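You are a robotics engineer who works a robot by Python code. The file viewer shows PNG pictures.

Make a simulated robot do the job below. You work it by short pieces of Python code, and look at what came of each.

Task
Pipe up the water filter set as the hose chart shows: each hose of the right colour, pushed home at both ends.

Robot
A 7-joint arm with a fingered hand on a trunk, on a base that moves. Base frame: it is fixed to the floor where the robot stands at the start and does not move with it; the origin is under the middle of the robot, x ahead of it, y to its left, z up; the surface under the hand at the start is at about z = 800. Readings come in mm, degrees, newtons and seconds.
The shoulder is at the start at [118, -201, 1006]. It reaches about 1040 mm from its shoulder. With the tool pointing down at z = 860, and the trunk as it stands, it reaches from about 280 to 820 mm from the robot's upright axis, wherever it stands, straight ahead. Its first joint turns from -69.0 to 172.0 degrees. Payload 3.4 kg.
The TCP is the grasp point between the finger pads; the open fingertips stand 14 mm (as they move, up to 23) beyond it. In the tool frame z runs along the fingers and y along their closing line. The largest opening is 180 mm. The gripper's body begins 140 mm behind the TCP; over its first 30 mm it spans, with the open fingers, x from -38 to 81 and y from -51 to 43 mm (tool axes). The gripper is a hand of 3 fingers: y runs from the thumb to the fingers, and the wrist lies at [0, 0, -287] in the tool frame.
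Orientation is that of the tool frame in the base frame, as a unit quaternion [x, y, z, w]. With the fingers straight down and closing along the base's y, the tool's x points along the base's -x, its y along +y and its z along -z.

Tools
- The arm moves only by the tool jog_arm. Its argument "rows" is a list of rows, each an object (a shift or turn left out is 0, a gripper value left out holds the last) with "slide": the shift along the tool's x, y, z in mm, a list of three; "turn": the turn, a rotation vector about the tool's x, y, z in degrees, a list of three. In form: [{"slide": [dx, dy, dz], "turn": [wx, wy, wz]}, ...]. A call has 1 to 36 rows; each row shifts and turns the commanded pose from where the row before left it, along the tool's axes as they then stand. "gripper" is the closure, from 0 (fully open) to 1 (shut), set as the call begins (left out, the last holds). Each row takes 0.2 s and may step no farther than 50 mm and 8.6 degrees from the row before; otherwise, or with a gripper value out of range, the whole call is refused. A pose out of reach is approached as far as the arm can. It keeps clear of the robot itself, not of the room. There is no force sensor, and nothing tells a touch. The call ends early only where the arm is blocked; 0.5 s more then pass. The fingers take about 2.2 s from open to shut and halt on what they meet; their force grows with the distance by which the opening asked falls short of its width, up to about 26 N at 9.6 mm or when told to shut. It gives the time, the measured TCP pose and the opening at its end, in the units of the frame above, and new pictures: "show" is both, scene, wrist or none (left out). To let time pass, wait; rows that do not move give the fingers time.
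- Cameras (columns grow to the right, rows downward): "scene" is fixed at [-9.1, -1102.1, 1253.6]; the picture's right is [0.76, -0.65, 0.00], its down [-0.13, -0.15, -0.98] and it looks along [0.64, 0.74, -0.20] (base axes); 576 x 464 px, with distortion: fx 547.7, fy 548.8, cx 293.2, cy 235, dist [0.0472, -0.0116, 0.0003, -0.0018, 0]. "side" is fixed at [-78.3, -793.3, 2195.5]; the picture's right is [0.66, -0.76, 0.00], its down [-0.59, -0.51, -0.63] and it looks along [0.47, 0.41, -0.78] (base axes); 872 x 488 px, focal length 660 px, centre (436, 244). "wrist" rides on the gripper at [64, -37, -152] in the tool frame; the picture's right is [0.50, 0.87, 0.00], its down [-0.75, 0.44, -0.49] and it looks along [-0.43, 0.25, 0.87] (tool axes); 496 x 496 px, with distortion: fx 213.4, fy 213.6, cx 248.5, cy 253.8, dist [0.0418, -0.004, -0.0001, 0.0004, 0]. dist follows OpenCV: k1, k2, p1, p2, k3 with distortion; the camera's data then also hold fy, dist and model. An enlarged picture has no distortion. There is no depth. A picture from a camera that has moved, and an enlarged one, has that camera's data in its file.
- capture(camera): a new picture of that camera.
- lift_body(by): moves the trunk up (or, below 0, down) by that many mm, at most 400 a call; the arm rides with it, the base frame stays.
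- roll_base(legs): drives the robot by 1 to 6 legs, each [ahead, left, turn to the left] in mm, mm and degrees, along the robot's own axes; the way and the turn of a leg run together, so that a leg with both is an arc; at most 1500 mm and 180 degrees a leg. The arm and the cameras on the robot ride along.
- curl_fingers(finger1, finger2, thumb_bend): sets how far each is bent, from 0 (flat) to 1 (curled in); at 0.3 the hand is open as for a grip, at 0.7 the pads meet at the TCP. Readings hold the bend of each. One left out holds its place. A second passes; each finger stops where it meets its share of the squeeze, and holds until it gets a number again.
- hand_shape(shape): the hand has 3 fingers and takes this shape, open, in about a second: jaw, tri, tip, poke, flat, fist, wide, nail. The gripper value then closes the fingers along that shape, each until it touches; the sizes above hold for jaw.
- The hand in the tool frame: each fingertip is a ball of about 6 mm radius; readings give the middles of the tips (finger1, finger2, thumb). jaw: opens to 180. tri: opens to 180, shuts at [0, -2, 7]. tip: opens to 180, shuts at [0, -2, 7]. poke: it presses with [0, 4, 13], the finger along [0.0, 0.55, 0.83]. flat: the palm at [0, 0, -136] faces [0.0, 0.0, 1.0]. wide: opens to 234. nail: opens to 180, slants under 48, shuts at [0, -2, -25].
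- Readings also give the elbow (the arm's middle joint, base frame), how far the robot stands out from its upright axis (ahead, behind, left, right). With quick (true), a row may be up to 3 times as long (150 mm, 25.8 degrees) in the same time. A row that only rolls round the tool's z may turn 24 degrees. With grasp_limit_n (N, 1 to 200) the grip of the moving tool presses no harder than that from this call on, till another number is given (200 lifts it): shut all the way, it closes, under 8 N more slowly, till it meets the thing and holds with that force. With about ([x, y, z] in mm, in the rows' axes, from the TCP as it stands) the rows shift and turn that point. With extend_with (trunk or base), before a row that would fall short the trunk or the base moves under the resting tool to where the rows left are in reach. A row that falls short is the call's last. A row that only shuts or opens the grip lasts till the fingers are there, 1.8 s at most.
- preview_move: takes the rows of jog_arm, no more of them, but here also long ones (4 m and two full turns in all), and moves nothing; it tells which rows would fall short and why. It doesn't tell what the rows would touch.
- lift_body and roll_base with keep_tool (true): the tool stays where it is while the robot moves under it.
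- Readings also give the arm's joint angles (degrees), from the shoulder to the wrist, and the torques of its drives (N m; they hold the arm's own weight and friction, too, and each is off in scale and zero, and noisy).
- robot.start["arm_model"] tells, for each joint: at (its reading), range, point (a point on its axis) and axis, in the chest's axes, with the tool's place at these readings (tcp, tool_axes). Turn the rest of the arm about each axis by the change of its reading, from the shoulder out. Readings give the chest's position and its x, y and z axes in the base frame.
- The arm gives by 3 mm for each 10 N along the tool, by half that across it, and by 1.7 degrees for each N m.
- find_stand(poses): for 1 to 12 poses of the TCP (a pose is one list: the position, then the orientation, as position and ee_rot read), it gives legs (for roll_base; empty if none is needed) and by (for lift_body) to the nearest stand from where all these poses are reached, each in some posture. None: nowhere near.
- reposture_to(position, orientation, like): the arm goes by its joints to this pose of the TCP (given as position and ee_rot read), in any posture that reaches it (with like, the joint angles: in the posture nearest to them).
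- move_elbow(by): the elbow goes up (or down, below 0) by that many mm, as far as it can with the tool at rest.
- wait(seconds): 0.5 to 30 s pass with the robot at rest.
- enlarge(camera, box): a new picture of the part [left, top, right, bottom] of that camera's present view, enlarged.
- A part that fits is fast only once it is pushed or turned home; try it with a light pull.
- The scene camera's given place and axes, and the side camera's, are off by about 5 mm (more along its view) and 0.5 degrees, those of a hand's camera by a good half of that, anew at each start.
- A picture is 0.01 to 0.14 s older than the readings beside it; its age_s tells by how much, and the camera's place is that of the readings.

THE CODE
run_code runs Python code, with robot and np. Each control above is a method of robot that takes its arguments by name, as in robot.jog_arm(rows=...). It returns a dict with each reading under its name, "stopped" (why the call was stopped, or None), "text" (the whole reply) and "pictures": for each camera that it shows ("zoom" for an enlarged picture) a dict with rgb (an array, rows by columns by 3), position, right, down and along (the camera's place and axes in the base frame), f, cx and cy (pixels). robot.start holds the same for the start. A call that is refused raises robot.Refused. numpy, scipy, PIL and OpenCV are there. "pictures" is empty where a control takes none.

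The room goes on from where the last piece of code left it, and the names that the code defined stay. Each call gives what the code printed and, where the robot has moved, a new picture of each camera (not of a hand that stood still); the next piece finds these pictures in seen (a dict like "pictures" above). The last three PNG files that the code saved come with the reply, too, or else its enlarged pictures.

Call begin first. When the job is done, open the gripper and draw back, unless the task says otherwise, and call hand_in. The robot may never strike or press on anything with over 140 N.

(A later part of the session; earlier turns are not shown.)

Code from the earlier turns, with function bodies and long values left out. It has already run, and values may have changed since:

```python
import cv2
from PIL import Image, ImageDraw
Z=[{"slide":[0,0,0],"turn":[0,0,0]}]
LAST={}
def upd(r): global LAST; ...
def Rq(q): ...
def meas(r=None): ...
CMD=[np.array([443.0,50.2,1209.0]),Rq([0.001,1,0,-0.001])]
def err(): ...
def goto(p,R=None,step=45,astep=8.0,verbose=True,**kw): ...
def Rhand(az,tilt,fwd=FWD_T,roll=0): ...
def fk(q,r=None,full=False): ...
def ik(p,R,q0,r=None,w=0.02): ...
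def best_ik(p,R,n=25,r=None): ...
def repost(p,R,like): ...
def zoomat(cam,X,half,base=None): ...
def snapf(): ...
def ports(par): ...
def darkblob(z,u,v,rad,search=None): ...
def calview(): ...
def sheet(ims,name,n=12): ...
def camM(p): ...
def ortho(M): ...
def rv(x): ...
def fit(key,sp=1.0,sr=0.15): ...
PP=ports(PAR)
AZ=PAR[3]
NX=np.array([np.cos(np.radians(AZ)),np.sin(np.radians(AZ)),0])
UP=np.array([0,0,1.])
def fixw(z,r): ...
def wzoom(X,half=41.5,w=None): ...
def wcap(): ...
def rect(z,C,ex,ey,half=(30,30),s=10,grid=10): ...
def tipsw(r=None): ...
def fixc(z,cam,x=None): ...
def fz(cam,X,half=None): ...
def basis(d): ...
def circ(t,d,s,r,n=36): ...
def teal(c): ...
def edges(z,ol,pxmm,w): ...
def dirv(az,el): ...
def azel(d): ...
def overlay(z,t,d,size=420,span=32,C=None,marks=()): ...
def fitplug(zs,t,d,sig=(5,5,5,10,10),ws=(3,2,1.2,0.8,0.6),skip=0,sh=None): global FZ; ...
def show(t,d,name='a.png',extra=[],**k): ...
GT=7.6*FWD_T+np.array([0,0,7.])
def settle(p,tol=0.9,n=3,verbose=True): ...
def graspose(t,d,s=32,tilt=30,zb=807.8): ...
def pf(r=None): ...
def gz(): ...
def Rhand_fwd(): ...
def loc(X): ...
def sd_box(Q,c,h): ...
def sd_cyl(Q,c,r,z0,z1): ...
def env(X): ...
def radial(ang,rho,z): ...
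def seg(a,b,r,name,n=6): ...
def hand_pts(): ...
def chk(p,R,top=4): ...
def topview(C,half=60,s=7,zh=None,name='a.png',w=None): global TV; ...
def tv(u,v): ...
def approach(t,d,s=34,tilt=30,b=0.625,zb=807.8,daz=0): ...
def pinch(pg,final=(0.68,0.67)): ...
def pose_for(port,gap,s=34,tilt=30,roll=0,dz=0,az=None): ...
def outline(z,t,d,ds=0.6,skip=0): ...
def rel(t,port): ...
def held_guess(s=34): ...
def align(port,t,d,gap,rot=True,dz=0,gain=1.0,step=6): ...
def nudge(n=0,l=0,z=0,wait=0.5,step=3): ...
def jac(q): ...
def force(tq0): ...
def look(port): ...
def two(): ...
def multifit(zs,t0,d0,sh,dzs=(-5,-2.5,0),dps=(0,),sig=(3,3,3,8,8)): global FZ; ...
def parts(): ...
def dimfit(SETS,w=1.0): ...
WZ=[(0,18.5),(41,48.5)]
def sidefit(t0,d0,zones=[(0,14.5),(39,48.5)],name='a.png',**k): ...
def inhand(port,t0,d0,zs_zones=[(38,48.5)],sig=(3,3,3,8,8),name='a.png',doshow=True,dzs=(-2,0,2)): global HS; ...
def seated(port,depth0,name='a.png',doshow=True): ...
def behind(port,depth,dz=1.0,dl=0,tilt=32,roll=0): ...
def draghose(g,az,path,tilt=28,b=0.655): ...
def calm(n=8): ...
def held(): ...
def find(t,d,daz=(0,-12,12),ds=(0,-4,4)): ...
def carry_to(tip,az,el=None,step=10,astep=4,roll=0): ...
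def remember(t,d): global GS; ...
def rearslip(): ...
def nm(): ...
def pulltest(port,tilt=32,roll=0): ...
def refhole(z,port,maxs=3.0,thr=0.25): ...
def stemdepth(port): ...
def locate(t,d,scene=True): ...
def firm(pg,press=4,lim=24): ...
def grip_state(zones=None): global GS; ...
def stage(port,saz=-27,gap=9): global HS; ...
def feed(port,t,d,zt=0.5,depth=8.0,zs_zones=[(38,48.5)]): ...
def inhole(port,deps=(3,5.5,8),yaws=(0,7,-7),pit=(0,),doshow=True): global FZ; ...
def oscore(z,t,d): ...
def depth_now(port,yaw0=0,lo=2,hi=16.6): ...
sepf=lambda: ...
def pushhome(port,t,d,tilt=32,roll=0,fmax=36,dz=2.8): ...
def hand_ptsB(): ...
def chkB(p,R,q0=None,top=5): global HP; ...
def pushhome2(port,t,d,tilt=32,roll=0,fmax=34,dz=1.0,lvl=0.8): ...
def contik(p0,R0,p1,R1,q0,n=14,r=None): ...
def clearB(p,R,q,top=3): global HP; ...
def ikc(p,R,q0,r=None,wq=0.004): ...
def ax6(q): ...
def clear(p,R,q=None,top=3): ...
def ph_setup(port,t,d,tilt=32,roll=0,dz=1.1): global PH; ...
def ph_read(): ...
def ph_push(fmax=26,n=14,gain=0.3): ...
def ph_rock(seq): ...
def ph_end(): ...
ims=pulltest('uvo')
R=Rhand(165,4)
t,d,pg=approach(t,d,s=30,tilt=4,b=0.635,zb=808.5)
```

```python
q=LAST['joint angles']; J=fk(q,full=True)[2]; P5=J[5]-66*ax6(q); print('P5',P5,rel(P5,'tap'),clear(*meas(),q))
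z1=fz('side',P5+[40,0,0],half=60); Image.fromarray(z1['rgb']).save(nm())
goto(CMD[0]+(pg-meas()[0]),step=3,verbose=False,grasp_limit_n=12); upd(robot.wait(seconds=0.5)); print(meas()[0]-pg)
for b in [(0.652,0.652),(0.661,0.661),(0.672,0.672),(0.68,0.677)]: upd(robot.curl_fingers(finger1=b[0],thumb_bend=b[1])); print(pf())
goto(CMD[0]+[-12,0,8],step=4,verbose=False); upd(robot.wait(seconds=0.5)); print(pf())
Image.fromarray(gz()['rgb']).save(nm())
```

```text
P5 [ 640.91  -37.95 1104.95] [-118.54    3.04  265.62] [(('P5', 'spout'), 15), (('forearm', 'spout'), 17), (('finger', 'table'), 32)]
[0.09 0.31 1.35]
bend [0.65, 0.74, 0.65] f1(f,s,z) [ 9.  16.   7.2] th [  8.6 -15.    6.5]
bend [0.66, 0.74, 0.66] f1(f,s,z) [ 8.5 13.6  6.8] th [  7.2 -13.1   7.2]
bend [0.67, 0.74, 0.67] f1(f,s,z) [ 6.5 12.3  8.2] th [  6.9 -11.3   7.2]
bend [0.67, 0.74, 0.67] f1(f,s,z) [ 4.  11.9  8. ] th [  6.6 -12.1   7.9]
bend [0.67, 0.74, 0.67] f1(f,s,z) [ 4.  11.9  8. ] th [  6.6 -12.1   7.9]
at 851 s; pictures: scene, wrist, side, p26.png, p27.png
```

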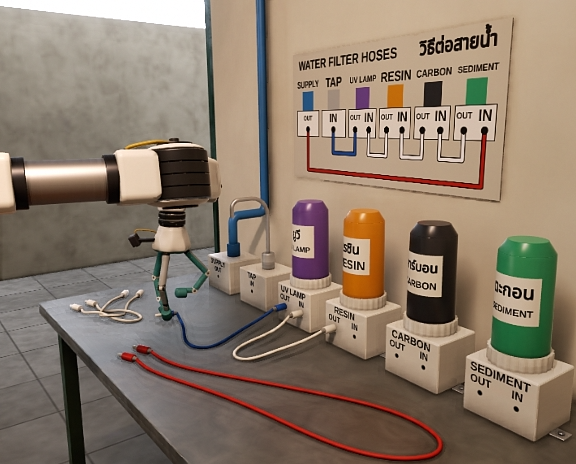

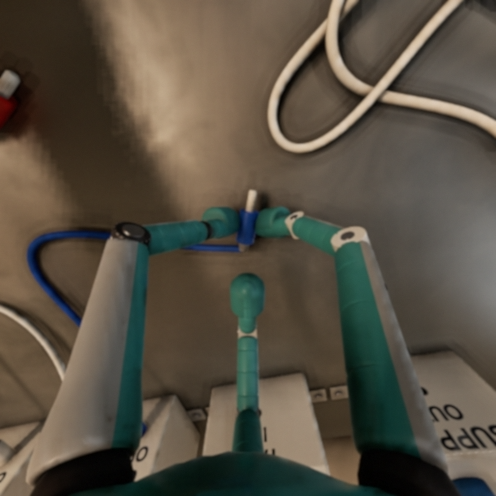

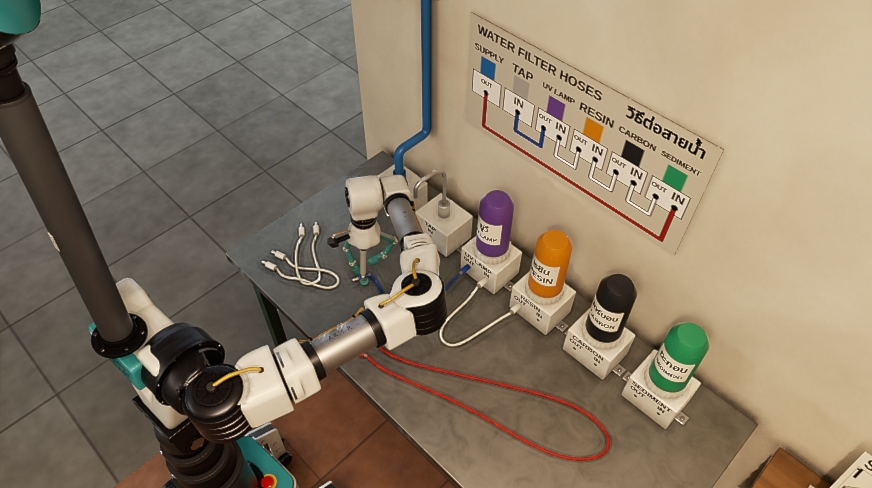

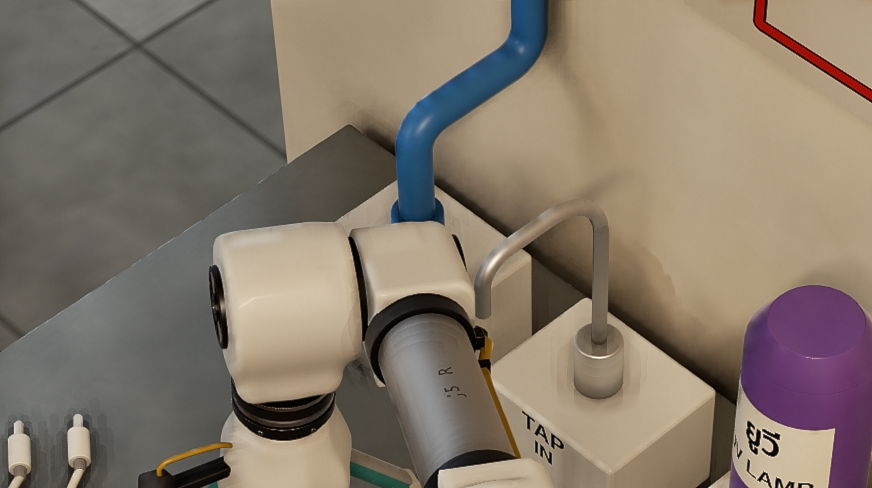

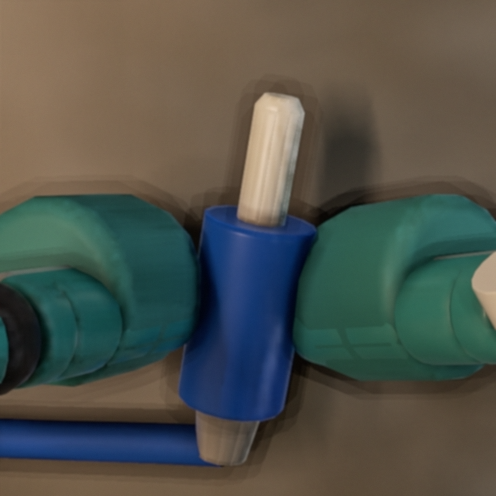

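```python
def gpose(g,az,tilt): R=Rhand(az,tilt); return np.array(g,float)-R@GT,R
for g,az,tl in [((555,0,818),110,4),((565,-10,818),55,6),((600,-25,818),0,10)]:
    p,R=gpose(g,az,tl); chk(p,R,2); goto(p,R,step=10,astep=5,verbose=False)
upd(robot.wait(seconds=0.5)); print(pf()); ims=[gz()['rgb']]
p,R=gpose((600,-25,810),0,10); goto(p,R,step=3,verbose=False); upd(robot.wait(seconds=0.5))
upd(robot.curl_fingers(finger1=0.655,thumb_bend=0.655)); upd(robot.curl_fingers(finger1=0.635,thumb_bend=0.635)); ims.append(gz()['rgb'])
goto(CMD[0]+[-5,0,30],step=10,verbose=False); goto(CMD[0]+[0,0,10],Rhand(0,32),verbose=False); upd(robot.wait(seconds=0.6))
topview([600,-25],half=60,s=7,name=nm()); sheet(ims,nm(),2)
```

```text
q [  98.   26. -102.   85.  -83.   77. -113.] ikerr 0.0 [(('P5', 'spout'), 35), (('forearm', 'spout'), 37)]
q [  99.   29. -103.   90.  -87.   72.  -54.] ikerr 0.0 [(('finger', 'table'), 39), (('third', 'table'), 56)]
q [ 101.   26. -105.   89.  -94.   73.    4.] ikerr 0.0 [(('finger', 'table'), 40), (('camera', 'spout'), 45)]
bend [0.67, 0.74, 0.67] f1(f,s,z) [ 4.3 11.5  8.9] th [  6.6 -12.1   7.9]
at 868 s; pictures: scene, wrist, side, p28.png, p29.png
```

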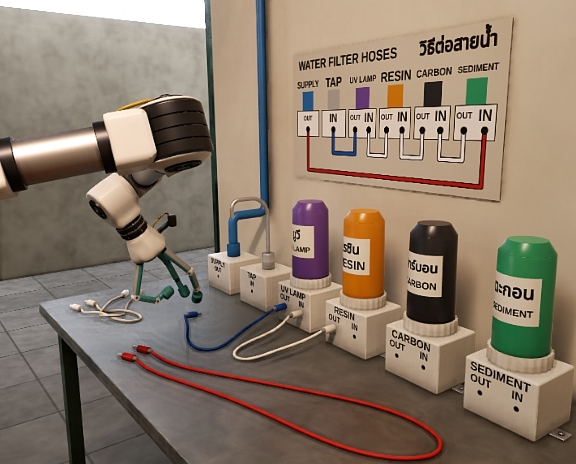

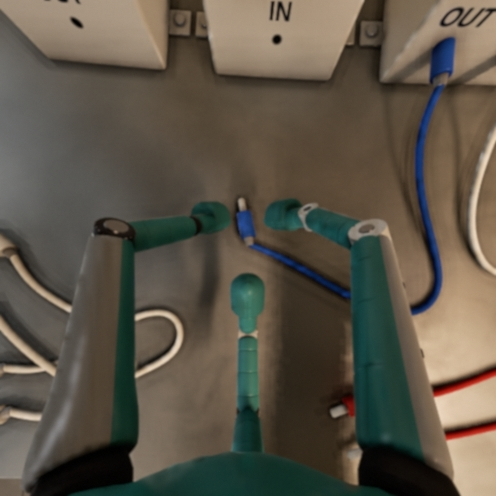

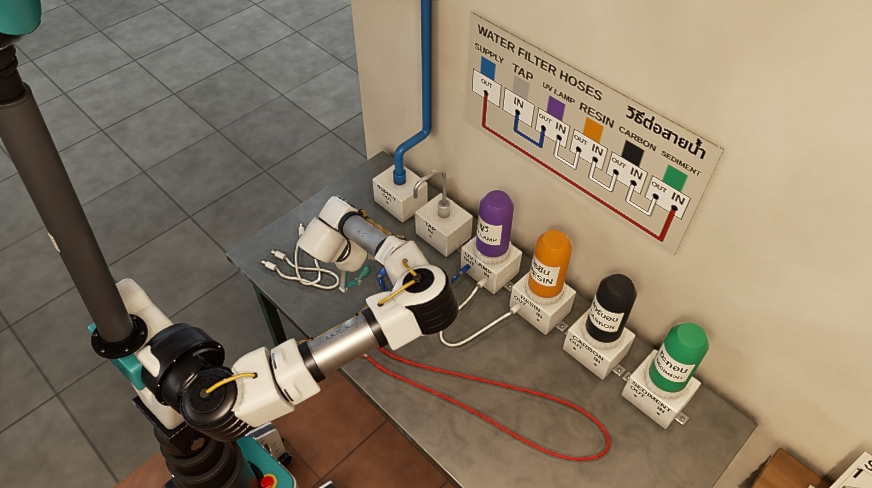

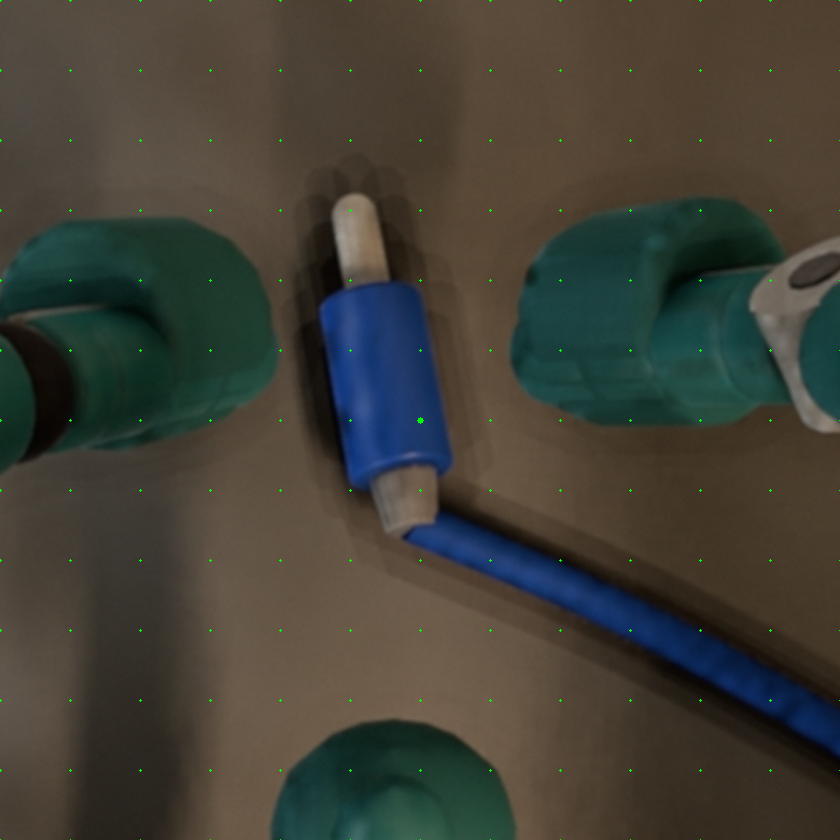

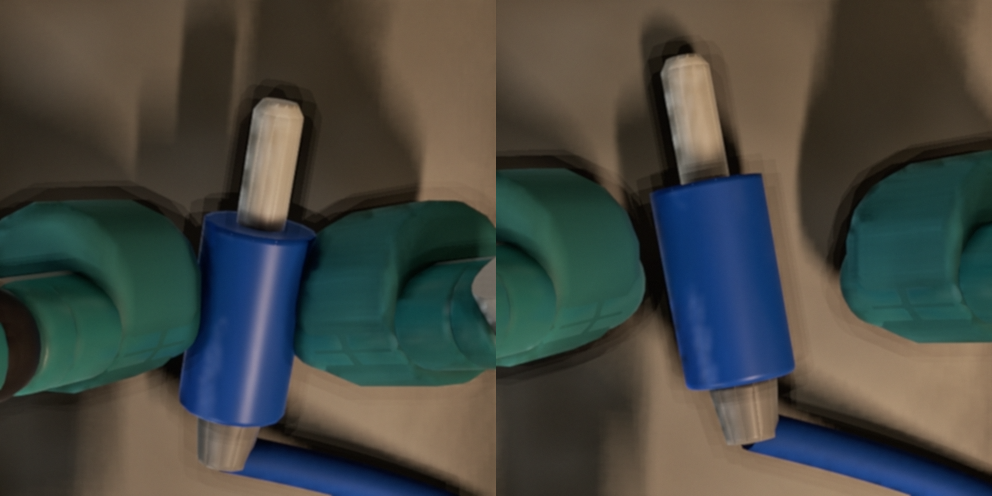

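```python
for tl,ro in [(32,0),(32,18),(32,-18),(32,24),(32,-24),(45,0),(50,0),(40,-12)]:
    R=Rhand(AZ,tl,roll=ro); print(tl,ro,'cam',rel(PP['tap']-NX*22-R@GT+R@[69,-40,-163],'tap').round(0),end=' '); chk(PP['tap']-NX*22-R@GT,R,4)
t,d=find(tv(353,192),dirv(9,0))
t,d,pg=approach(t,d,s=32,tilt=32,b=0.635,zb=809.3)
```

```text
32 0 cam [-51.   0. 182.] q [ 103.   24. -109.   83. -112.   62.   12.] ikerr 0.0 [(('camera', 'spout'), -27), (('finger', 'box1'), 14), (('palm', 'spout'), 23), (('P5', 'spout'), 32)]
32 18 cam [-51. -56. 174.] q [ 100.   35. -106.   88. -110.   47.   13.] ikerr 0.0 [(('finger', 'box1'), 14), (('camera', 'spout'), 26), (('palm', 'spout'), 37), (('third', 'table'), 42)]
32 -18 cam [-51.  57. 173.] q [ 104.   12. -112.   75. -114.   76.    8.] ikerr 0.0 [(('finger', 'box1'), 14), (('camera', 'spout'), 26), (('palm', 'spout'), 37), (('third', 'table'), 42)]
32 24 cam [-51. -74. 167.] q [  98.   38. -105.   89. -108.   41.   12.] ikerr 0.0 [(('finger', 'box1'), 14), (('finger', 'box2'), 37), (('third', 'table'), 41), (('finger', 'table'), 43)]
32 -24 cam [-51.  74. 167.] q [ 104.    8. -114.   72. -114.   80.    6.] ikerr 0.0 [(('finger', 'box1'), 14), (('finger', 'box0'), 37), (('third', 'table'), 41), (('finger', 'table'), 43)]
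45 0 cam [-91.   0. 171.] q [ 104.   24. -113.   94. -132.   63.   31.] ikerr 0.0 [(('camera', 'spout'), 13), (('finger', 'box1'), 21), (('third', 'table'), 23), (('palm', 'spout'), 61)]
50 0 cam [-106.    0.  165.] q [ 103.   24. -114.   97. -140.   65.   38.] ikerr 0.0 [(('third', 'table'), 11), (('finger', 'box1'), 23), (('camera', 'spout'), 29), (('finger', 'table'), 62)]
40 -12 cam [-76.  37. 173.] q [ 106.   17. -114.   86. -122.   70.   20.] ikerr 0.0 [(('camera', 'spout'), 16), (('finger', 'box1'), 18), (('third', 'table'), 30), (('palm', 'spout'), 51)]
found [631.95 -15.18 807.64] [10.2 -8.5] [187] 176
q [ 106.   30. -113.  110. -122.   61.   22.] ikerr 0.0 [(('third', 'table'), 12), (('finger', 'table'), 33), (('palm', 'table'), 97), (('camera', 'spout'), 112)]
plug [631.28 -17.78 806.67] [  9.9 -10.2] [187, 168] 343 axis z at 32: 812.3
settled [ 0.55  0.63 -0.41] cmd off [ 1.49 -1.65  1.27]
plug [631.53 -16.58 806.46] [ 10.  -10.7] [188, 112] 294 axis z at 32: 812.4
left to go [-0.28  0.49 -3.59]
at 875 s; pictures: scene, wrist, side, a.png
```

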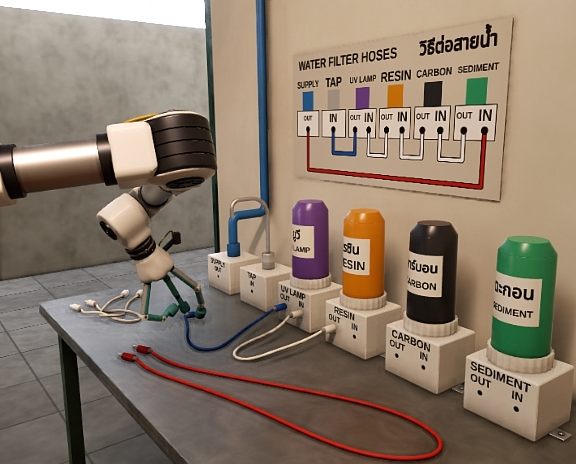

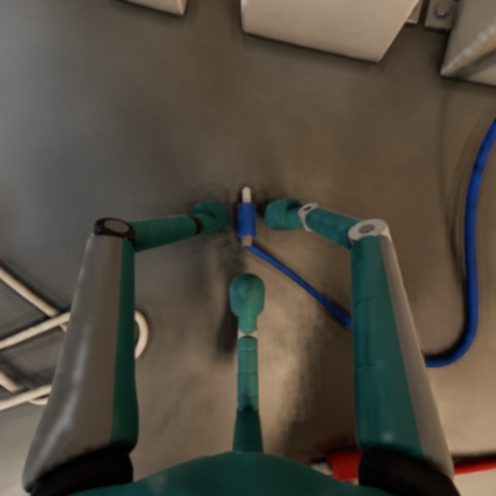

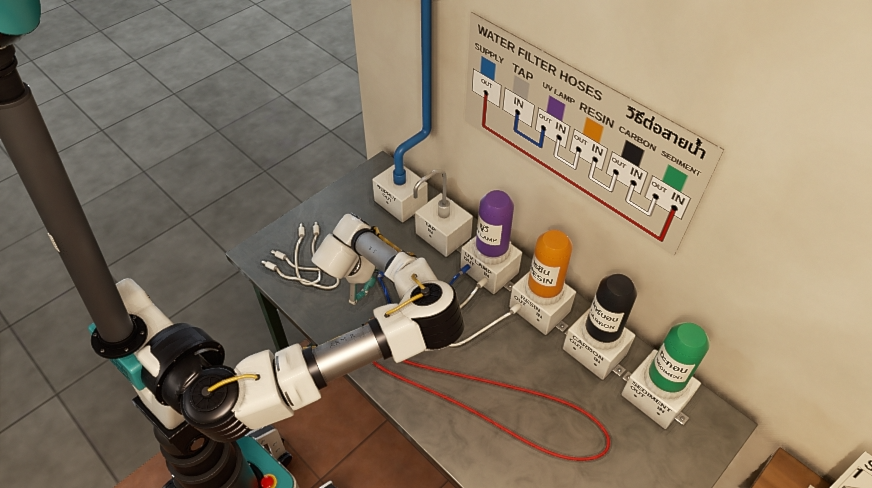

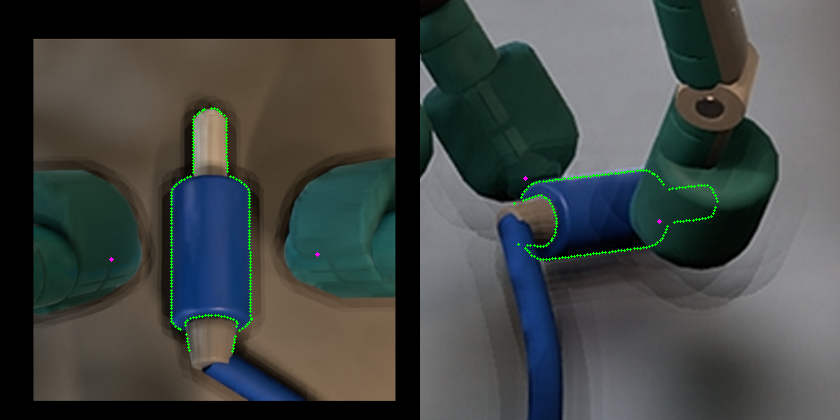

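```python
pg=pg+[0,0,2.1]
firm(pg,press=0)
```

```text
off [ 0.58 -0.49 -0.41]
bend [0.67, 0.74, 0.68] f1(f,s,z) [ 5.8 11.6  8.8] th [  6.8 -11.1   7.6] [808.58 810.14]
bend [0.68, 0.74, 0.67] f1(f,s,z) [ 5.2 10.6  8.3] th [  7.9 -12.9   7.7] [808.71 810.66]
bend [0.66, 0.74, 0.66] f1(f,s,z) [ 7.4 12.5  7.7] th [  5.4 -10.2   5.6] [810.32 811.02]
bend [0.66, 0.74, 0.67] f1(f,s,z) [ 9.7 11.4 10.3] th [  6.7 -11.7   6.8]
1 bend [0.66, 0.74, 0.67] f1(f,s,z) [ 7.8 10.6 10.4] th [  6.7 -11.7   6.8]
tip f,l,z [32.3  5.  -1.8] yaw 8.4 pitch -3.0 inl 117
at 885 s; pictures: scene, wrist, side, g.png
```

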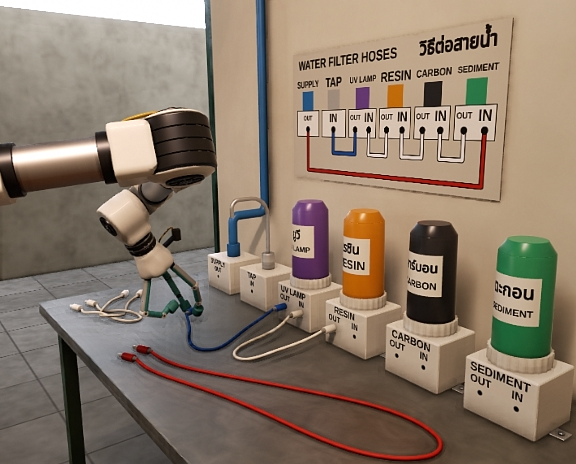

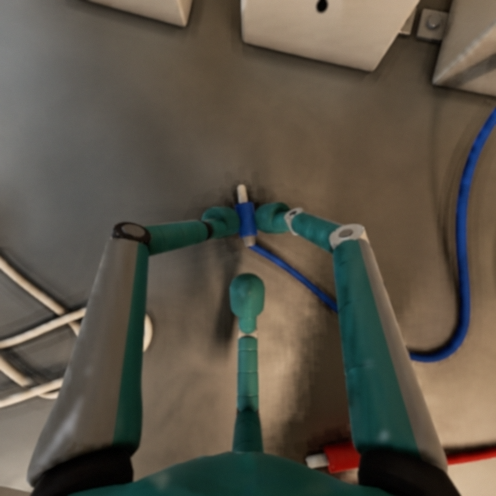

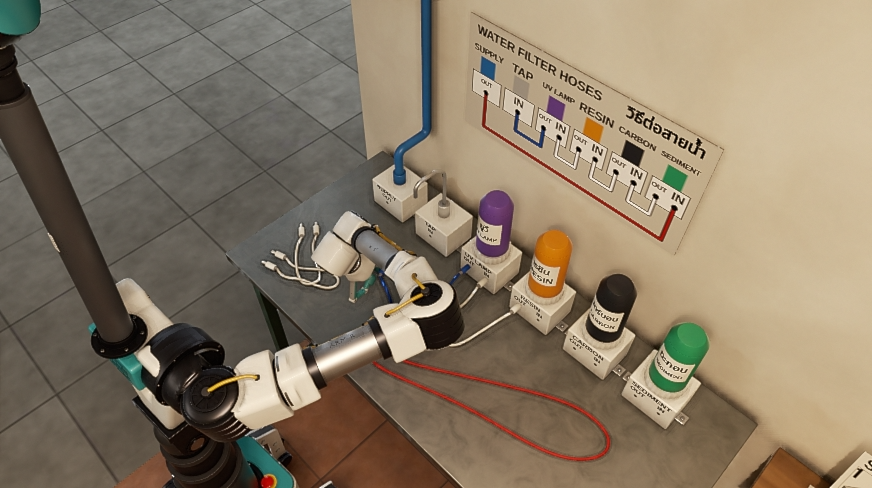

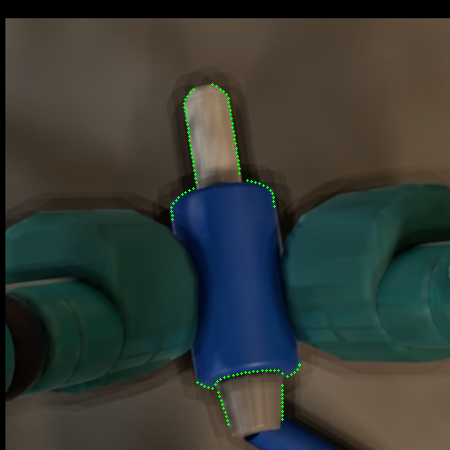

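```python
carry_to(PP['tap']-NX*70-UP*5,-15,roll=-20); print(pf()); print(grip_state())
t,d=stage('tap',saz=-24)
```

```text
q [ 104.    5. -113.   78. -111.   91.   31.] ikerr 0.0 [(('third', 'table'), 34), (('finger', 'table'), 44), (('camera', 'spout'), 73)]
bend [0.67, 0.74, 0.67] f1(f,s,z) [ 7.8 10.6 10.4] th [  6.7 -11.7   6.8]
tip f,l,z [32.9 -3.6 -2.4] yaw -5.6 pitch -0.7 inl 119
q [ 101.   -0. -111.   60. -110.   93.   27.] ikerr 0.0 [(('finger', 'box1'), 28), (('finger', 'box0'), 36), (('third', 'table'), 40)]
bend [0.67, 0.74, 0.67] f1(f,s,z) [ 7.8 10.6 10.4] th [  6.7 -11.7   6.8]
tip f,l,z [32.8 -3.7 -2.1] yaw -5.8 pitch -0.3 inl 117
tip [733.18 -47.95 838.81] az,pitch [-24.2  -0.5] {'n': [122, 101], 'inl': 210, 'shift': array([-0.06,  0.7 ,  0.  ,  0.  ]), 'sd': array([0.37, 0.55, 0.23, 0.17, 0.19])} axis over balls -2.1968980095536765
predicted [-9.96 -0.47  1.18] [-4.3 -0.4]
tip n,l,z [-10.34   0.57   0.66] yaw,pitch [-0.4  0.5] n [121, 58] 171 sd [0.08 0.17 0.39 0.27 0.53] holeshift [ 0.27  1.04 -0.31]
bend [0.67, 0.74, 0.67] f1(f,s,z) [ 7.8 10.6 10.4] th [  6.7 -11.7   6.8]
q [ 104.    8. -114.   72. -114.   80.   15.] ikerr 0.0 [(('finger', 'box1'), 10), (('camera', 'spout'), 35), (('finger', 'box0'), 36), (('third', 'table'), 41)]
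tilt 39.814016420251136
at 893 s; pictures: scene, wrist, side, p30.png
```

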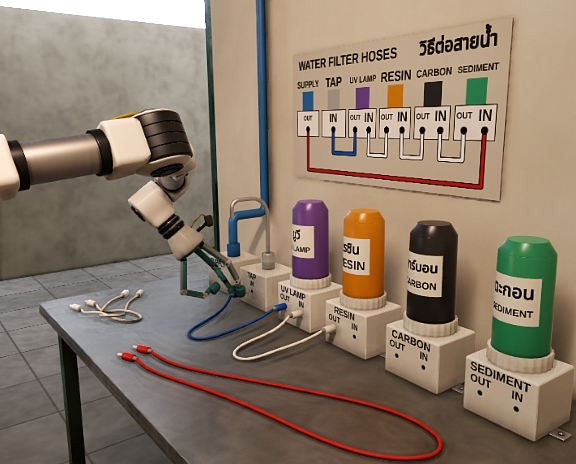

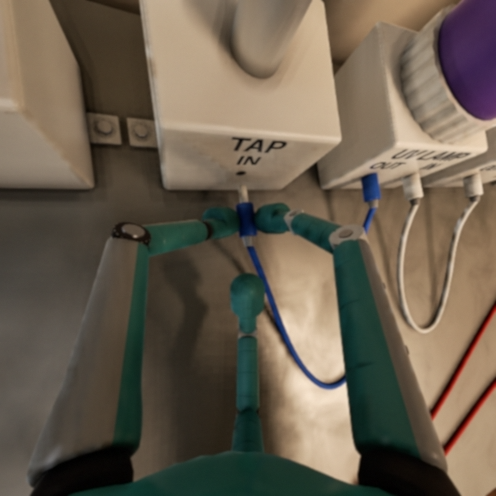

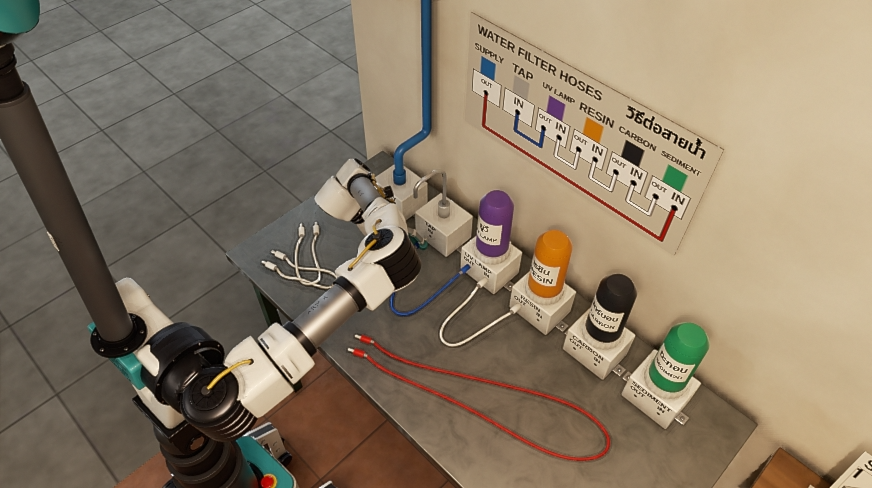

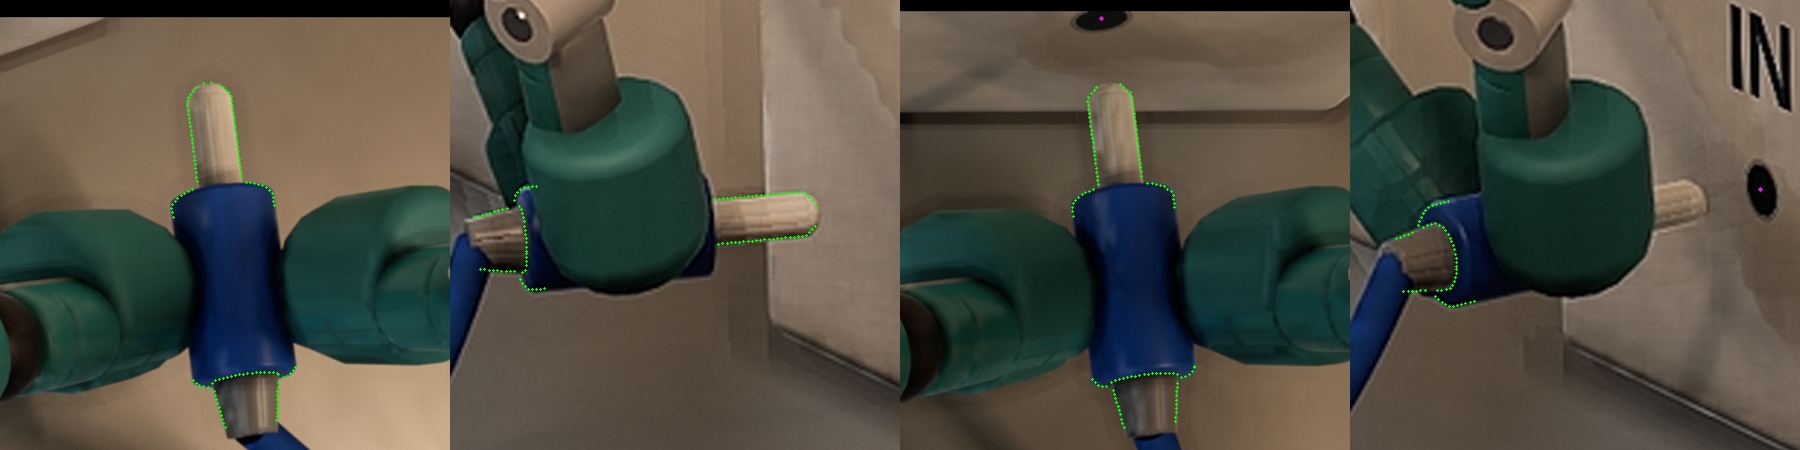

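```python
dn=feed('tap',t,d,zs_zones=[(0,6),(38,48.5)]); print(dn)
```

```text
tip n,l,z [-2.41 -0.16  0.14] yaw,pitch [-0.3  0.4] n [120, 83] 181 sd [0.09 0.11 0.16 0.18 0.21] holeshift [ 0.77 -0.22  0.4 ]
tip n,l,z [-2.94  0.19  0.81] yaw,pitch [-0.4  0.4] n [122, 84] 192 sd [0.08 0.11 0.15 0.18 0.21] holeshift [0.9  0.78 0.04]
n -0.4 depth 0.3 slip [-0.18  0.43  0.49] 65 [ 0.4 -0.2 -1.1] bend [0.67, 0.74, 0.67] f1(f,s,z) [ 7.8 10.6 10.4] th [  6.7 -11.7   6.8]
n 2.1 depth 2.0 slip [-0.19  0.41  0.41] 64 [ 0.6  0.  -0.9] bend [0.67, 0.74, 0.67] f1(f,s,z) [ 7.8 10.6 10.4] th [  6.7 -11.7   6.8]
n 4.6 depth 5.4 slip [1.75 2.84 3.28] 30 [ 1.4 -0.9  0.3] bend [0.68, 0.74, 0.66] f1(f,s,z) [7.8 8.2 8.8] th [  8.4 -14.8   8. ]
n 6.6 depth 4.8 slip [-1.52 -1.08 -0.82] 34 [-0.  -0.3 -0.1] bend [0.66, 0.74, 0.67] f1(f,s,z) [ 4.9 12.3 10.1] th [ 6.5 -9.2  6.3]
n 8.6 depth 4.4 slip [-2.29 -0.42  0.89] 33 [ 1.8 -0.4 -0.3] bend [0.66, 0.74, 0.67] f1(f,s,z) [ 6.7 13.2  9.9] th [ 5.4 -9.5  6.2]
slipping
4.35424587852414
at 901 s; pictures: scene, wrist, side, p31.png
```

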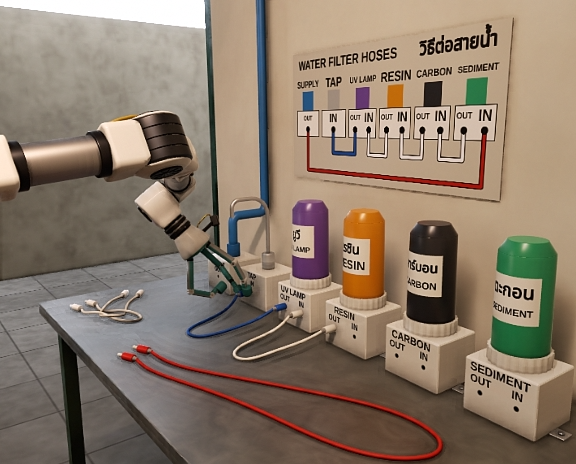

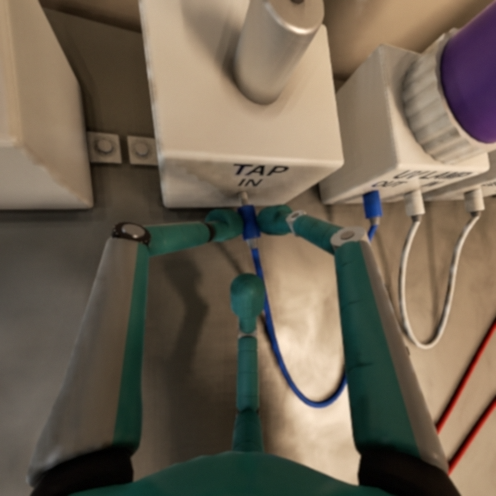

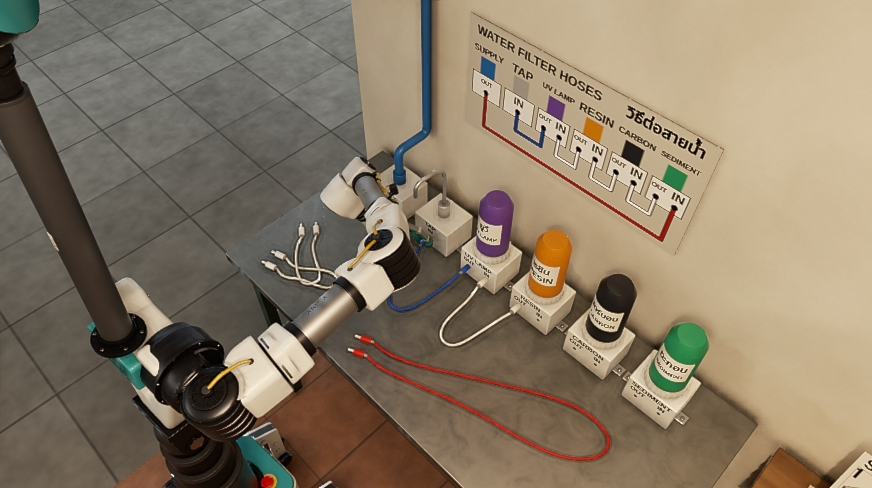

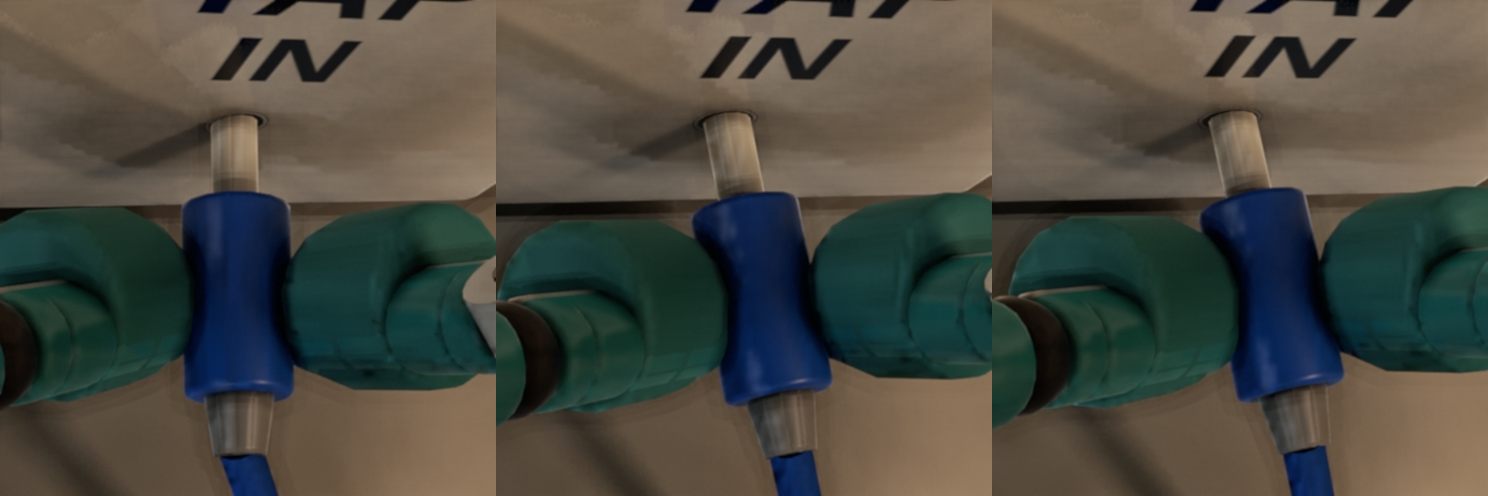

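```python
t,d=inhole('tap',deps=(4.5,),yaws=(0,4),pit=(0,4))
tq0=np.array(LAST['joint torques'])
e=(PP['tap']+NX*(rel(t,'tap')[0]-32))-(t-d*32); e=e-NX*(e@NX); print('square by',rel(PP['tap']+e,'tap'))
goto(CMD[0]+e*0.9+NX*1.0,step=3,verbose=False); upd(robot.wait(seconds=0.6)); print(force(tq0),pf())
t,d=inhole('tap',deps=(5,),yaws=(0,3),pit=(0,3))
```

```text
tip n,l,z [ 3.66 -0.44  0.19] yaw,pitch [ 5.3 -0.2] [99, 61] 151 pads [-28.47  -3.39   1.73]
square by [-0.    3.39 -0.28]
[0.4 1.4 0.1] bend [0.66, 0.74, 0.67] f1(f,s,z) [ 4.3 14.4 10.4] th [ 4.8 -8.7  5.1]
tip n,l,z [ 4.41 -0.43  0.13] yaw,pitch [-0.2  0.4] [104, 60] 156 pads [-28.67  -0.13   1.18]
at 902 s; pictures: scene, wrist, side, p32.png, p33.png
```

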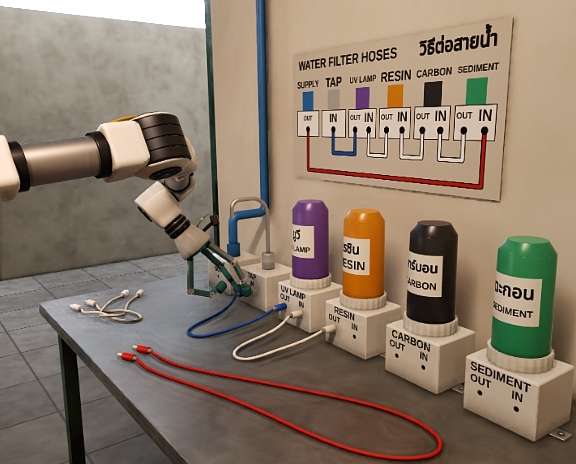

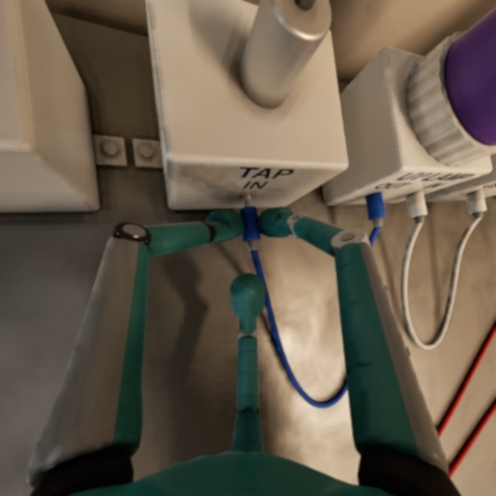

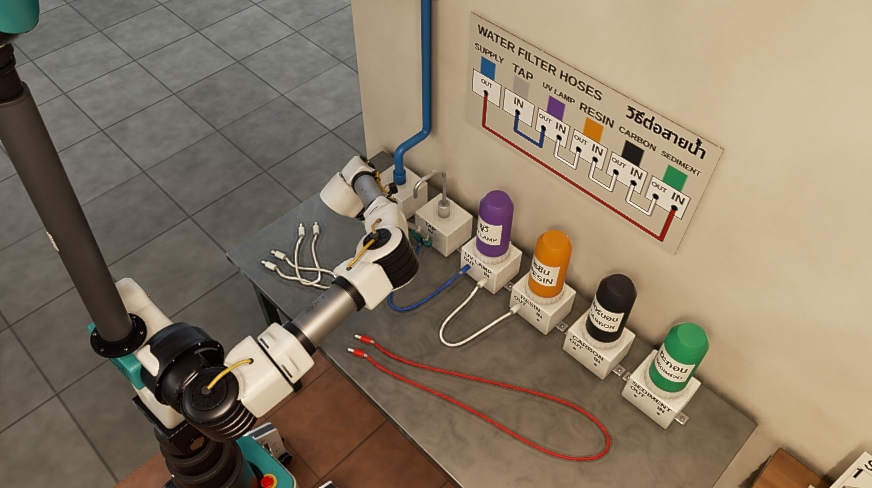

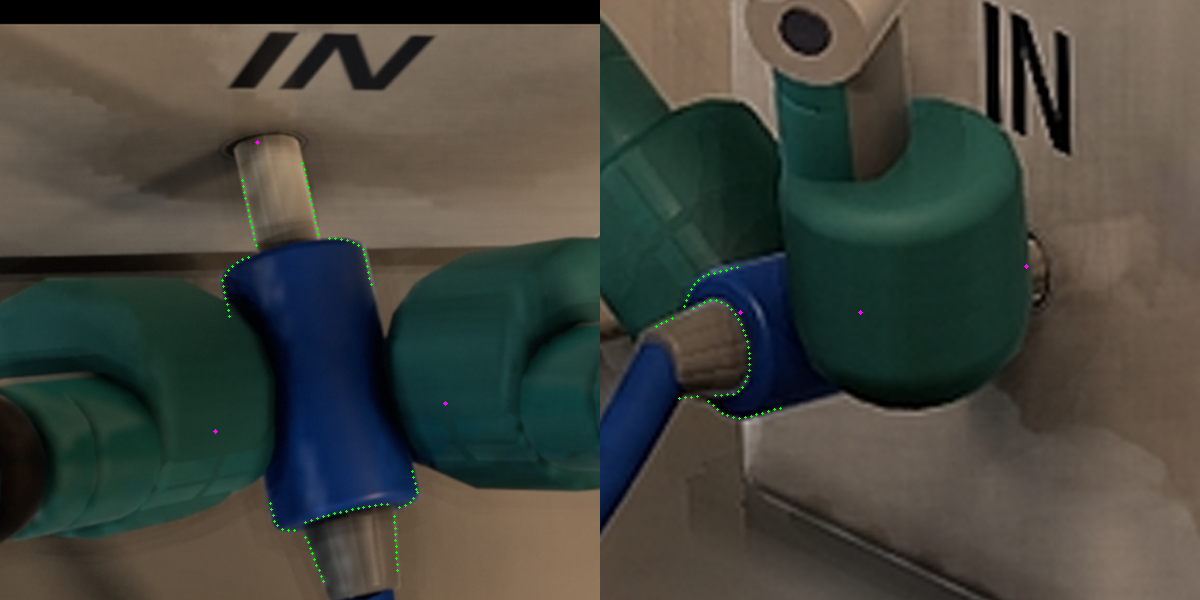

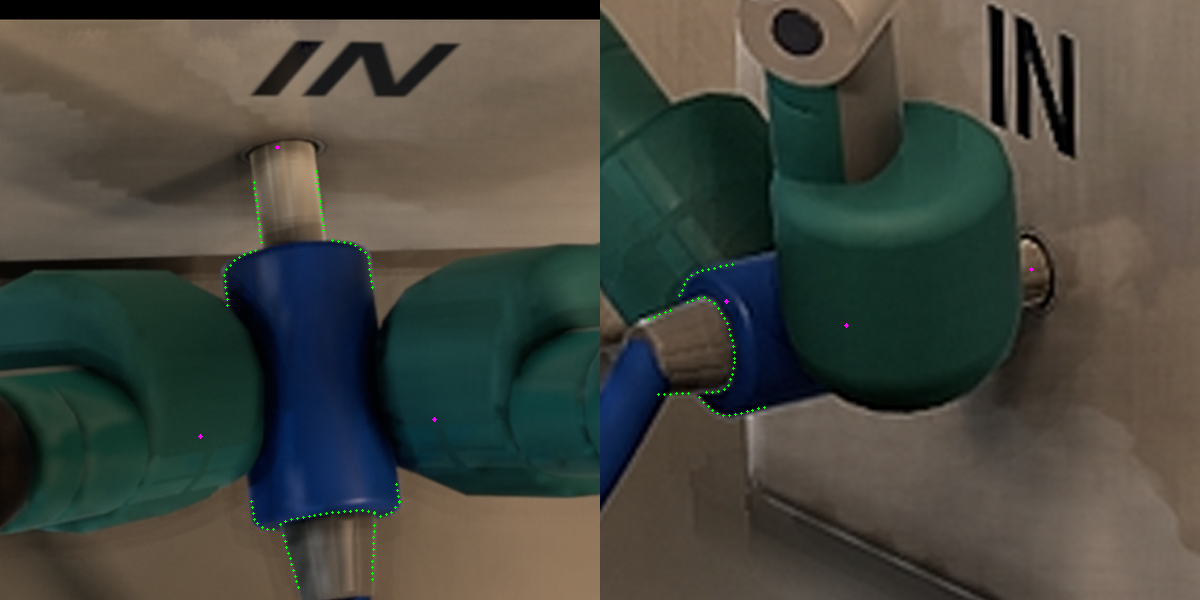

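```python
def creep(port,t,d,goal=7.5,n=5,st=2.0):
    tq0=np.array(LAST['joint torques']); s0=None
    for k in range(n):
        dep=rel(t,port)[0]; s=dep-rel(tipsw()[[0,2]].mean(0),port)[0]; s0=s0 or s
        if dep>goal or s<s0-4 or s<25 or sepf()<19: break
        e=(PP[port]+NX*(dep-32))-(t-d*32); e=e-NX*(e@NX); e=e*min(1,2.5/np.linalg.norm(e))
        goto(CMD[0]+e*0.7+NX*st,step=3,verbose=False); upd(robot.wait(seconds=0.6)); print('s %.1f'%s,force(tq0),pf())
        t,d=inhole(port,deps=(dep+1,),yaws=(0,azel(d)[0]-AZ),pit=(azel(d)[1],),doshow=False)
    show(t,d,size=500,span=30,name=nm(),marks=[PP[port]]); return t,d
t,d=creep('tap',t,d)
```

```text
s 33.1 [ 1.3 -0.3  0. ] bend [0.66, 0.74, 0.67] f1(f,s,z) [ 3.5 13.5 10.4] th [ 4.9 -7.3  4.9]
tip n,l,z [ 4.69 -0.74  0.23] yaw,pitch [-1.4  0.9] [100, 62] 155 pads [-28.14   0.12   1.07]
s 32.8 [ 3.  -1.3 -0.9] bend [0.66, 0.74, 0.67] f1(f,s,z) [ 3.7 15.  10.5] th [ 4.9 -7.3  4.9]
tip n,l,z [ 5.49 -0.35  0.08] yaw,pitch [-1.   1.3] [97, 61] 142 pads [-26.36  -0.17   0.12]
s 31.9 [ 1.3 -1.1 -0. ] bend [0.66, 0.74, 0.67] f1(f,s,z) [ 3.7 15.  10.5] th [ 4.9 -7.3  4.9]
tip n,l,z [ 9.08 -0.43  0.54] yaw,pitch [0.2 0.5] [87, 60] 138 pads [-22.61  -0.83   2.24]
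at 906 s; pictures: scene, wrist, side, p34.png
```

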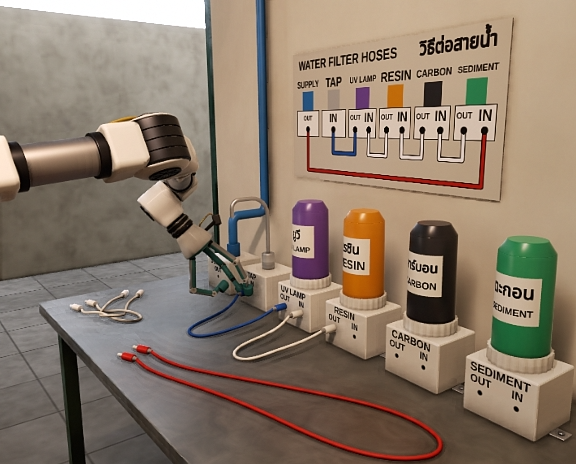

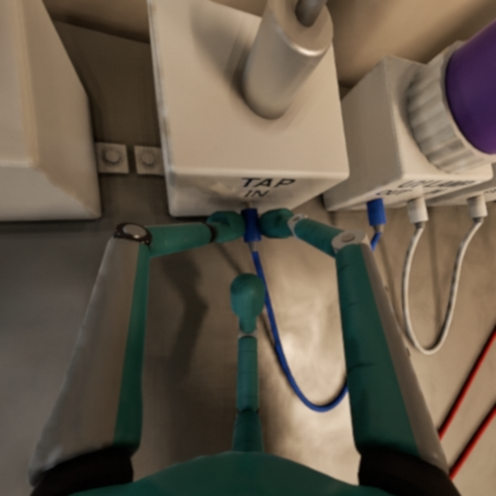

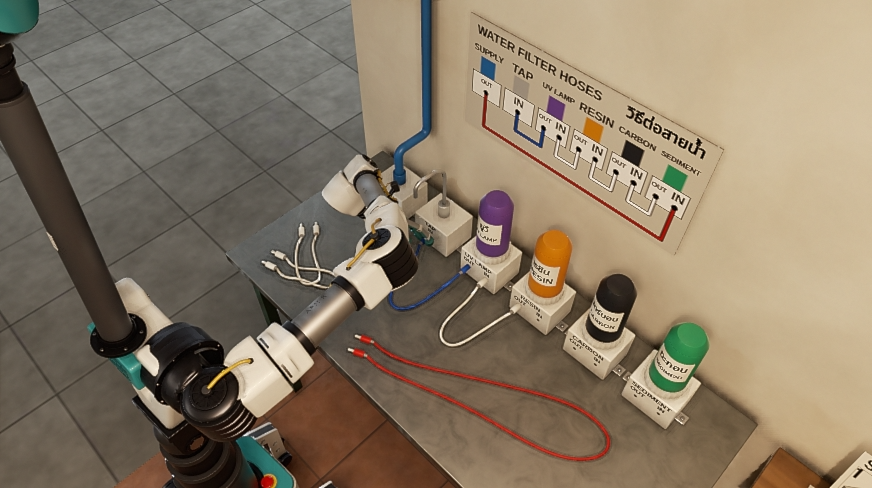

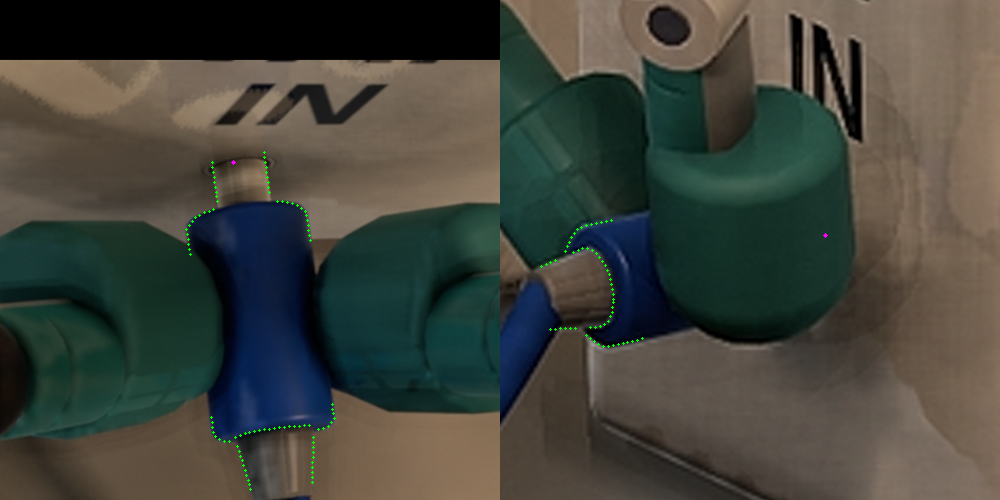

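```python
def letgo():
    upd(robot.curl_fingers(finger1=0.655,thumb_bend=0.655)); upd(robot.curl_fingers(finger1=0.63,thumb_bend=0.63)); upd(robot.jog_arm(rows=Z,grasp_limit_n=12)); upd(robot.wait(seconds=0.5))
letgo(); t,d=inhole('tap',deps=(9,),yaws=(0,),pit=(0,4),doshow=False)
t,d=ph_setup('tap',t,d,tilt=32,roll=-20)
st=ph_push(fmax=24); print(st)
sheet(PH['ims'][:2]+PH['ims'][-1:]+[cv2.resize(look('tap')[1],(450,450))],nm(),4)
```

```text
tip n,l,z [ 9.05 -0.55  0.39] yaw,pitch [-0.7  0.2] [87, 60] 139 pads [-16.38   2.77   3.61]
tip n,l,z [ 9.86 -0.06  0.36] yaw,pitch [-1.1  0.6] [84, 34] 114 pads [-35.32   2.39   0.83]
start off [-0.58  0.39 -0.14] cmd off [-0.05 -1.72  0.8 ]
on ferrule bend [0.69, 0.74, 0.67] f1(f,s,z) [4.6 7.2 6.6] th [ 6.3 -8.3  6.9] sep 15.5 tips [-39.52   0.06  -2.26] ferrule [-38.62   0.84  -0.11]
cmd [ 2.5 -0.3  0. ] pad [-36.4  -0.3  -0.9] tips [-38.5  -0.7  -1.7] F [1.  0.5 1.2] sep 16.9 depth 10.0 yaw -2.4
cmd [ 5.  -0.7  0.1] pad [-34.1  -0.3  -0.7] tips [-36.7  -1.4  -0.5] F [ 3.8 -0.3  1.8] sep 17.6 depth 10.7 yaw -0.4
cmd [ 7.5 -0.7 -0.2] pad [-33.2   0.3  -1.2] tips [-36.2   0.5  -5.4] F [ 8.6 -0.1  1.8] sep 12.1 depth 11.0 yaw -1.9
cmd [10.  -0.7 -0.5] pad [-29.6  -1.7  -3.8] tips [-34.6   3.2  -9.1] F [4.9 3.4 3.4] sep 15.3 depth 10.4 yaw -1.2
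cmd [12.5 -1.5 -1.3] pad [-27.2  -0.3  -2.3] tips [-34.    1.6  -6. ] F [3.7 0.4 3.6] sep 16.2 depth 10.7 yaw -0.7
cmd [15.  -1.5 -2.1] pad [-28.8   0.7  -4.1] tips [-34.2  -1.2  -7.8] F [13.7 -0.   4.1] sep 8.2 depth 12.1 yaw -0.0
lost the ferrule
lost
at 927 s; pictures: scene, wrist, side, p35.png
```

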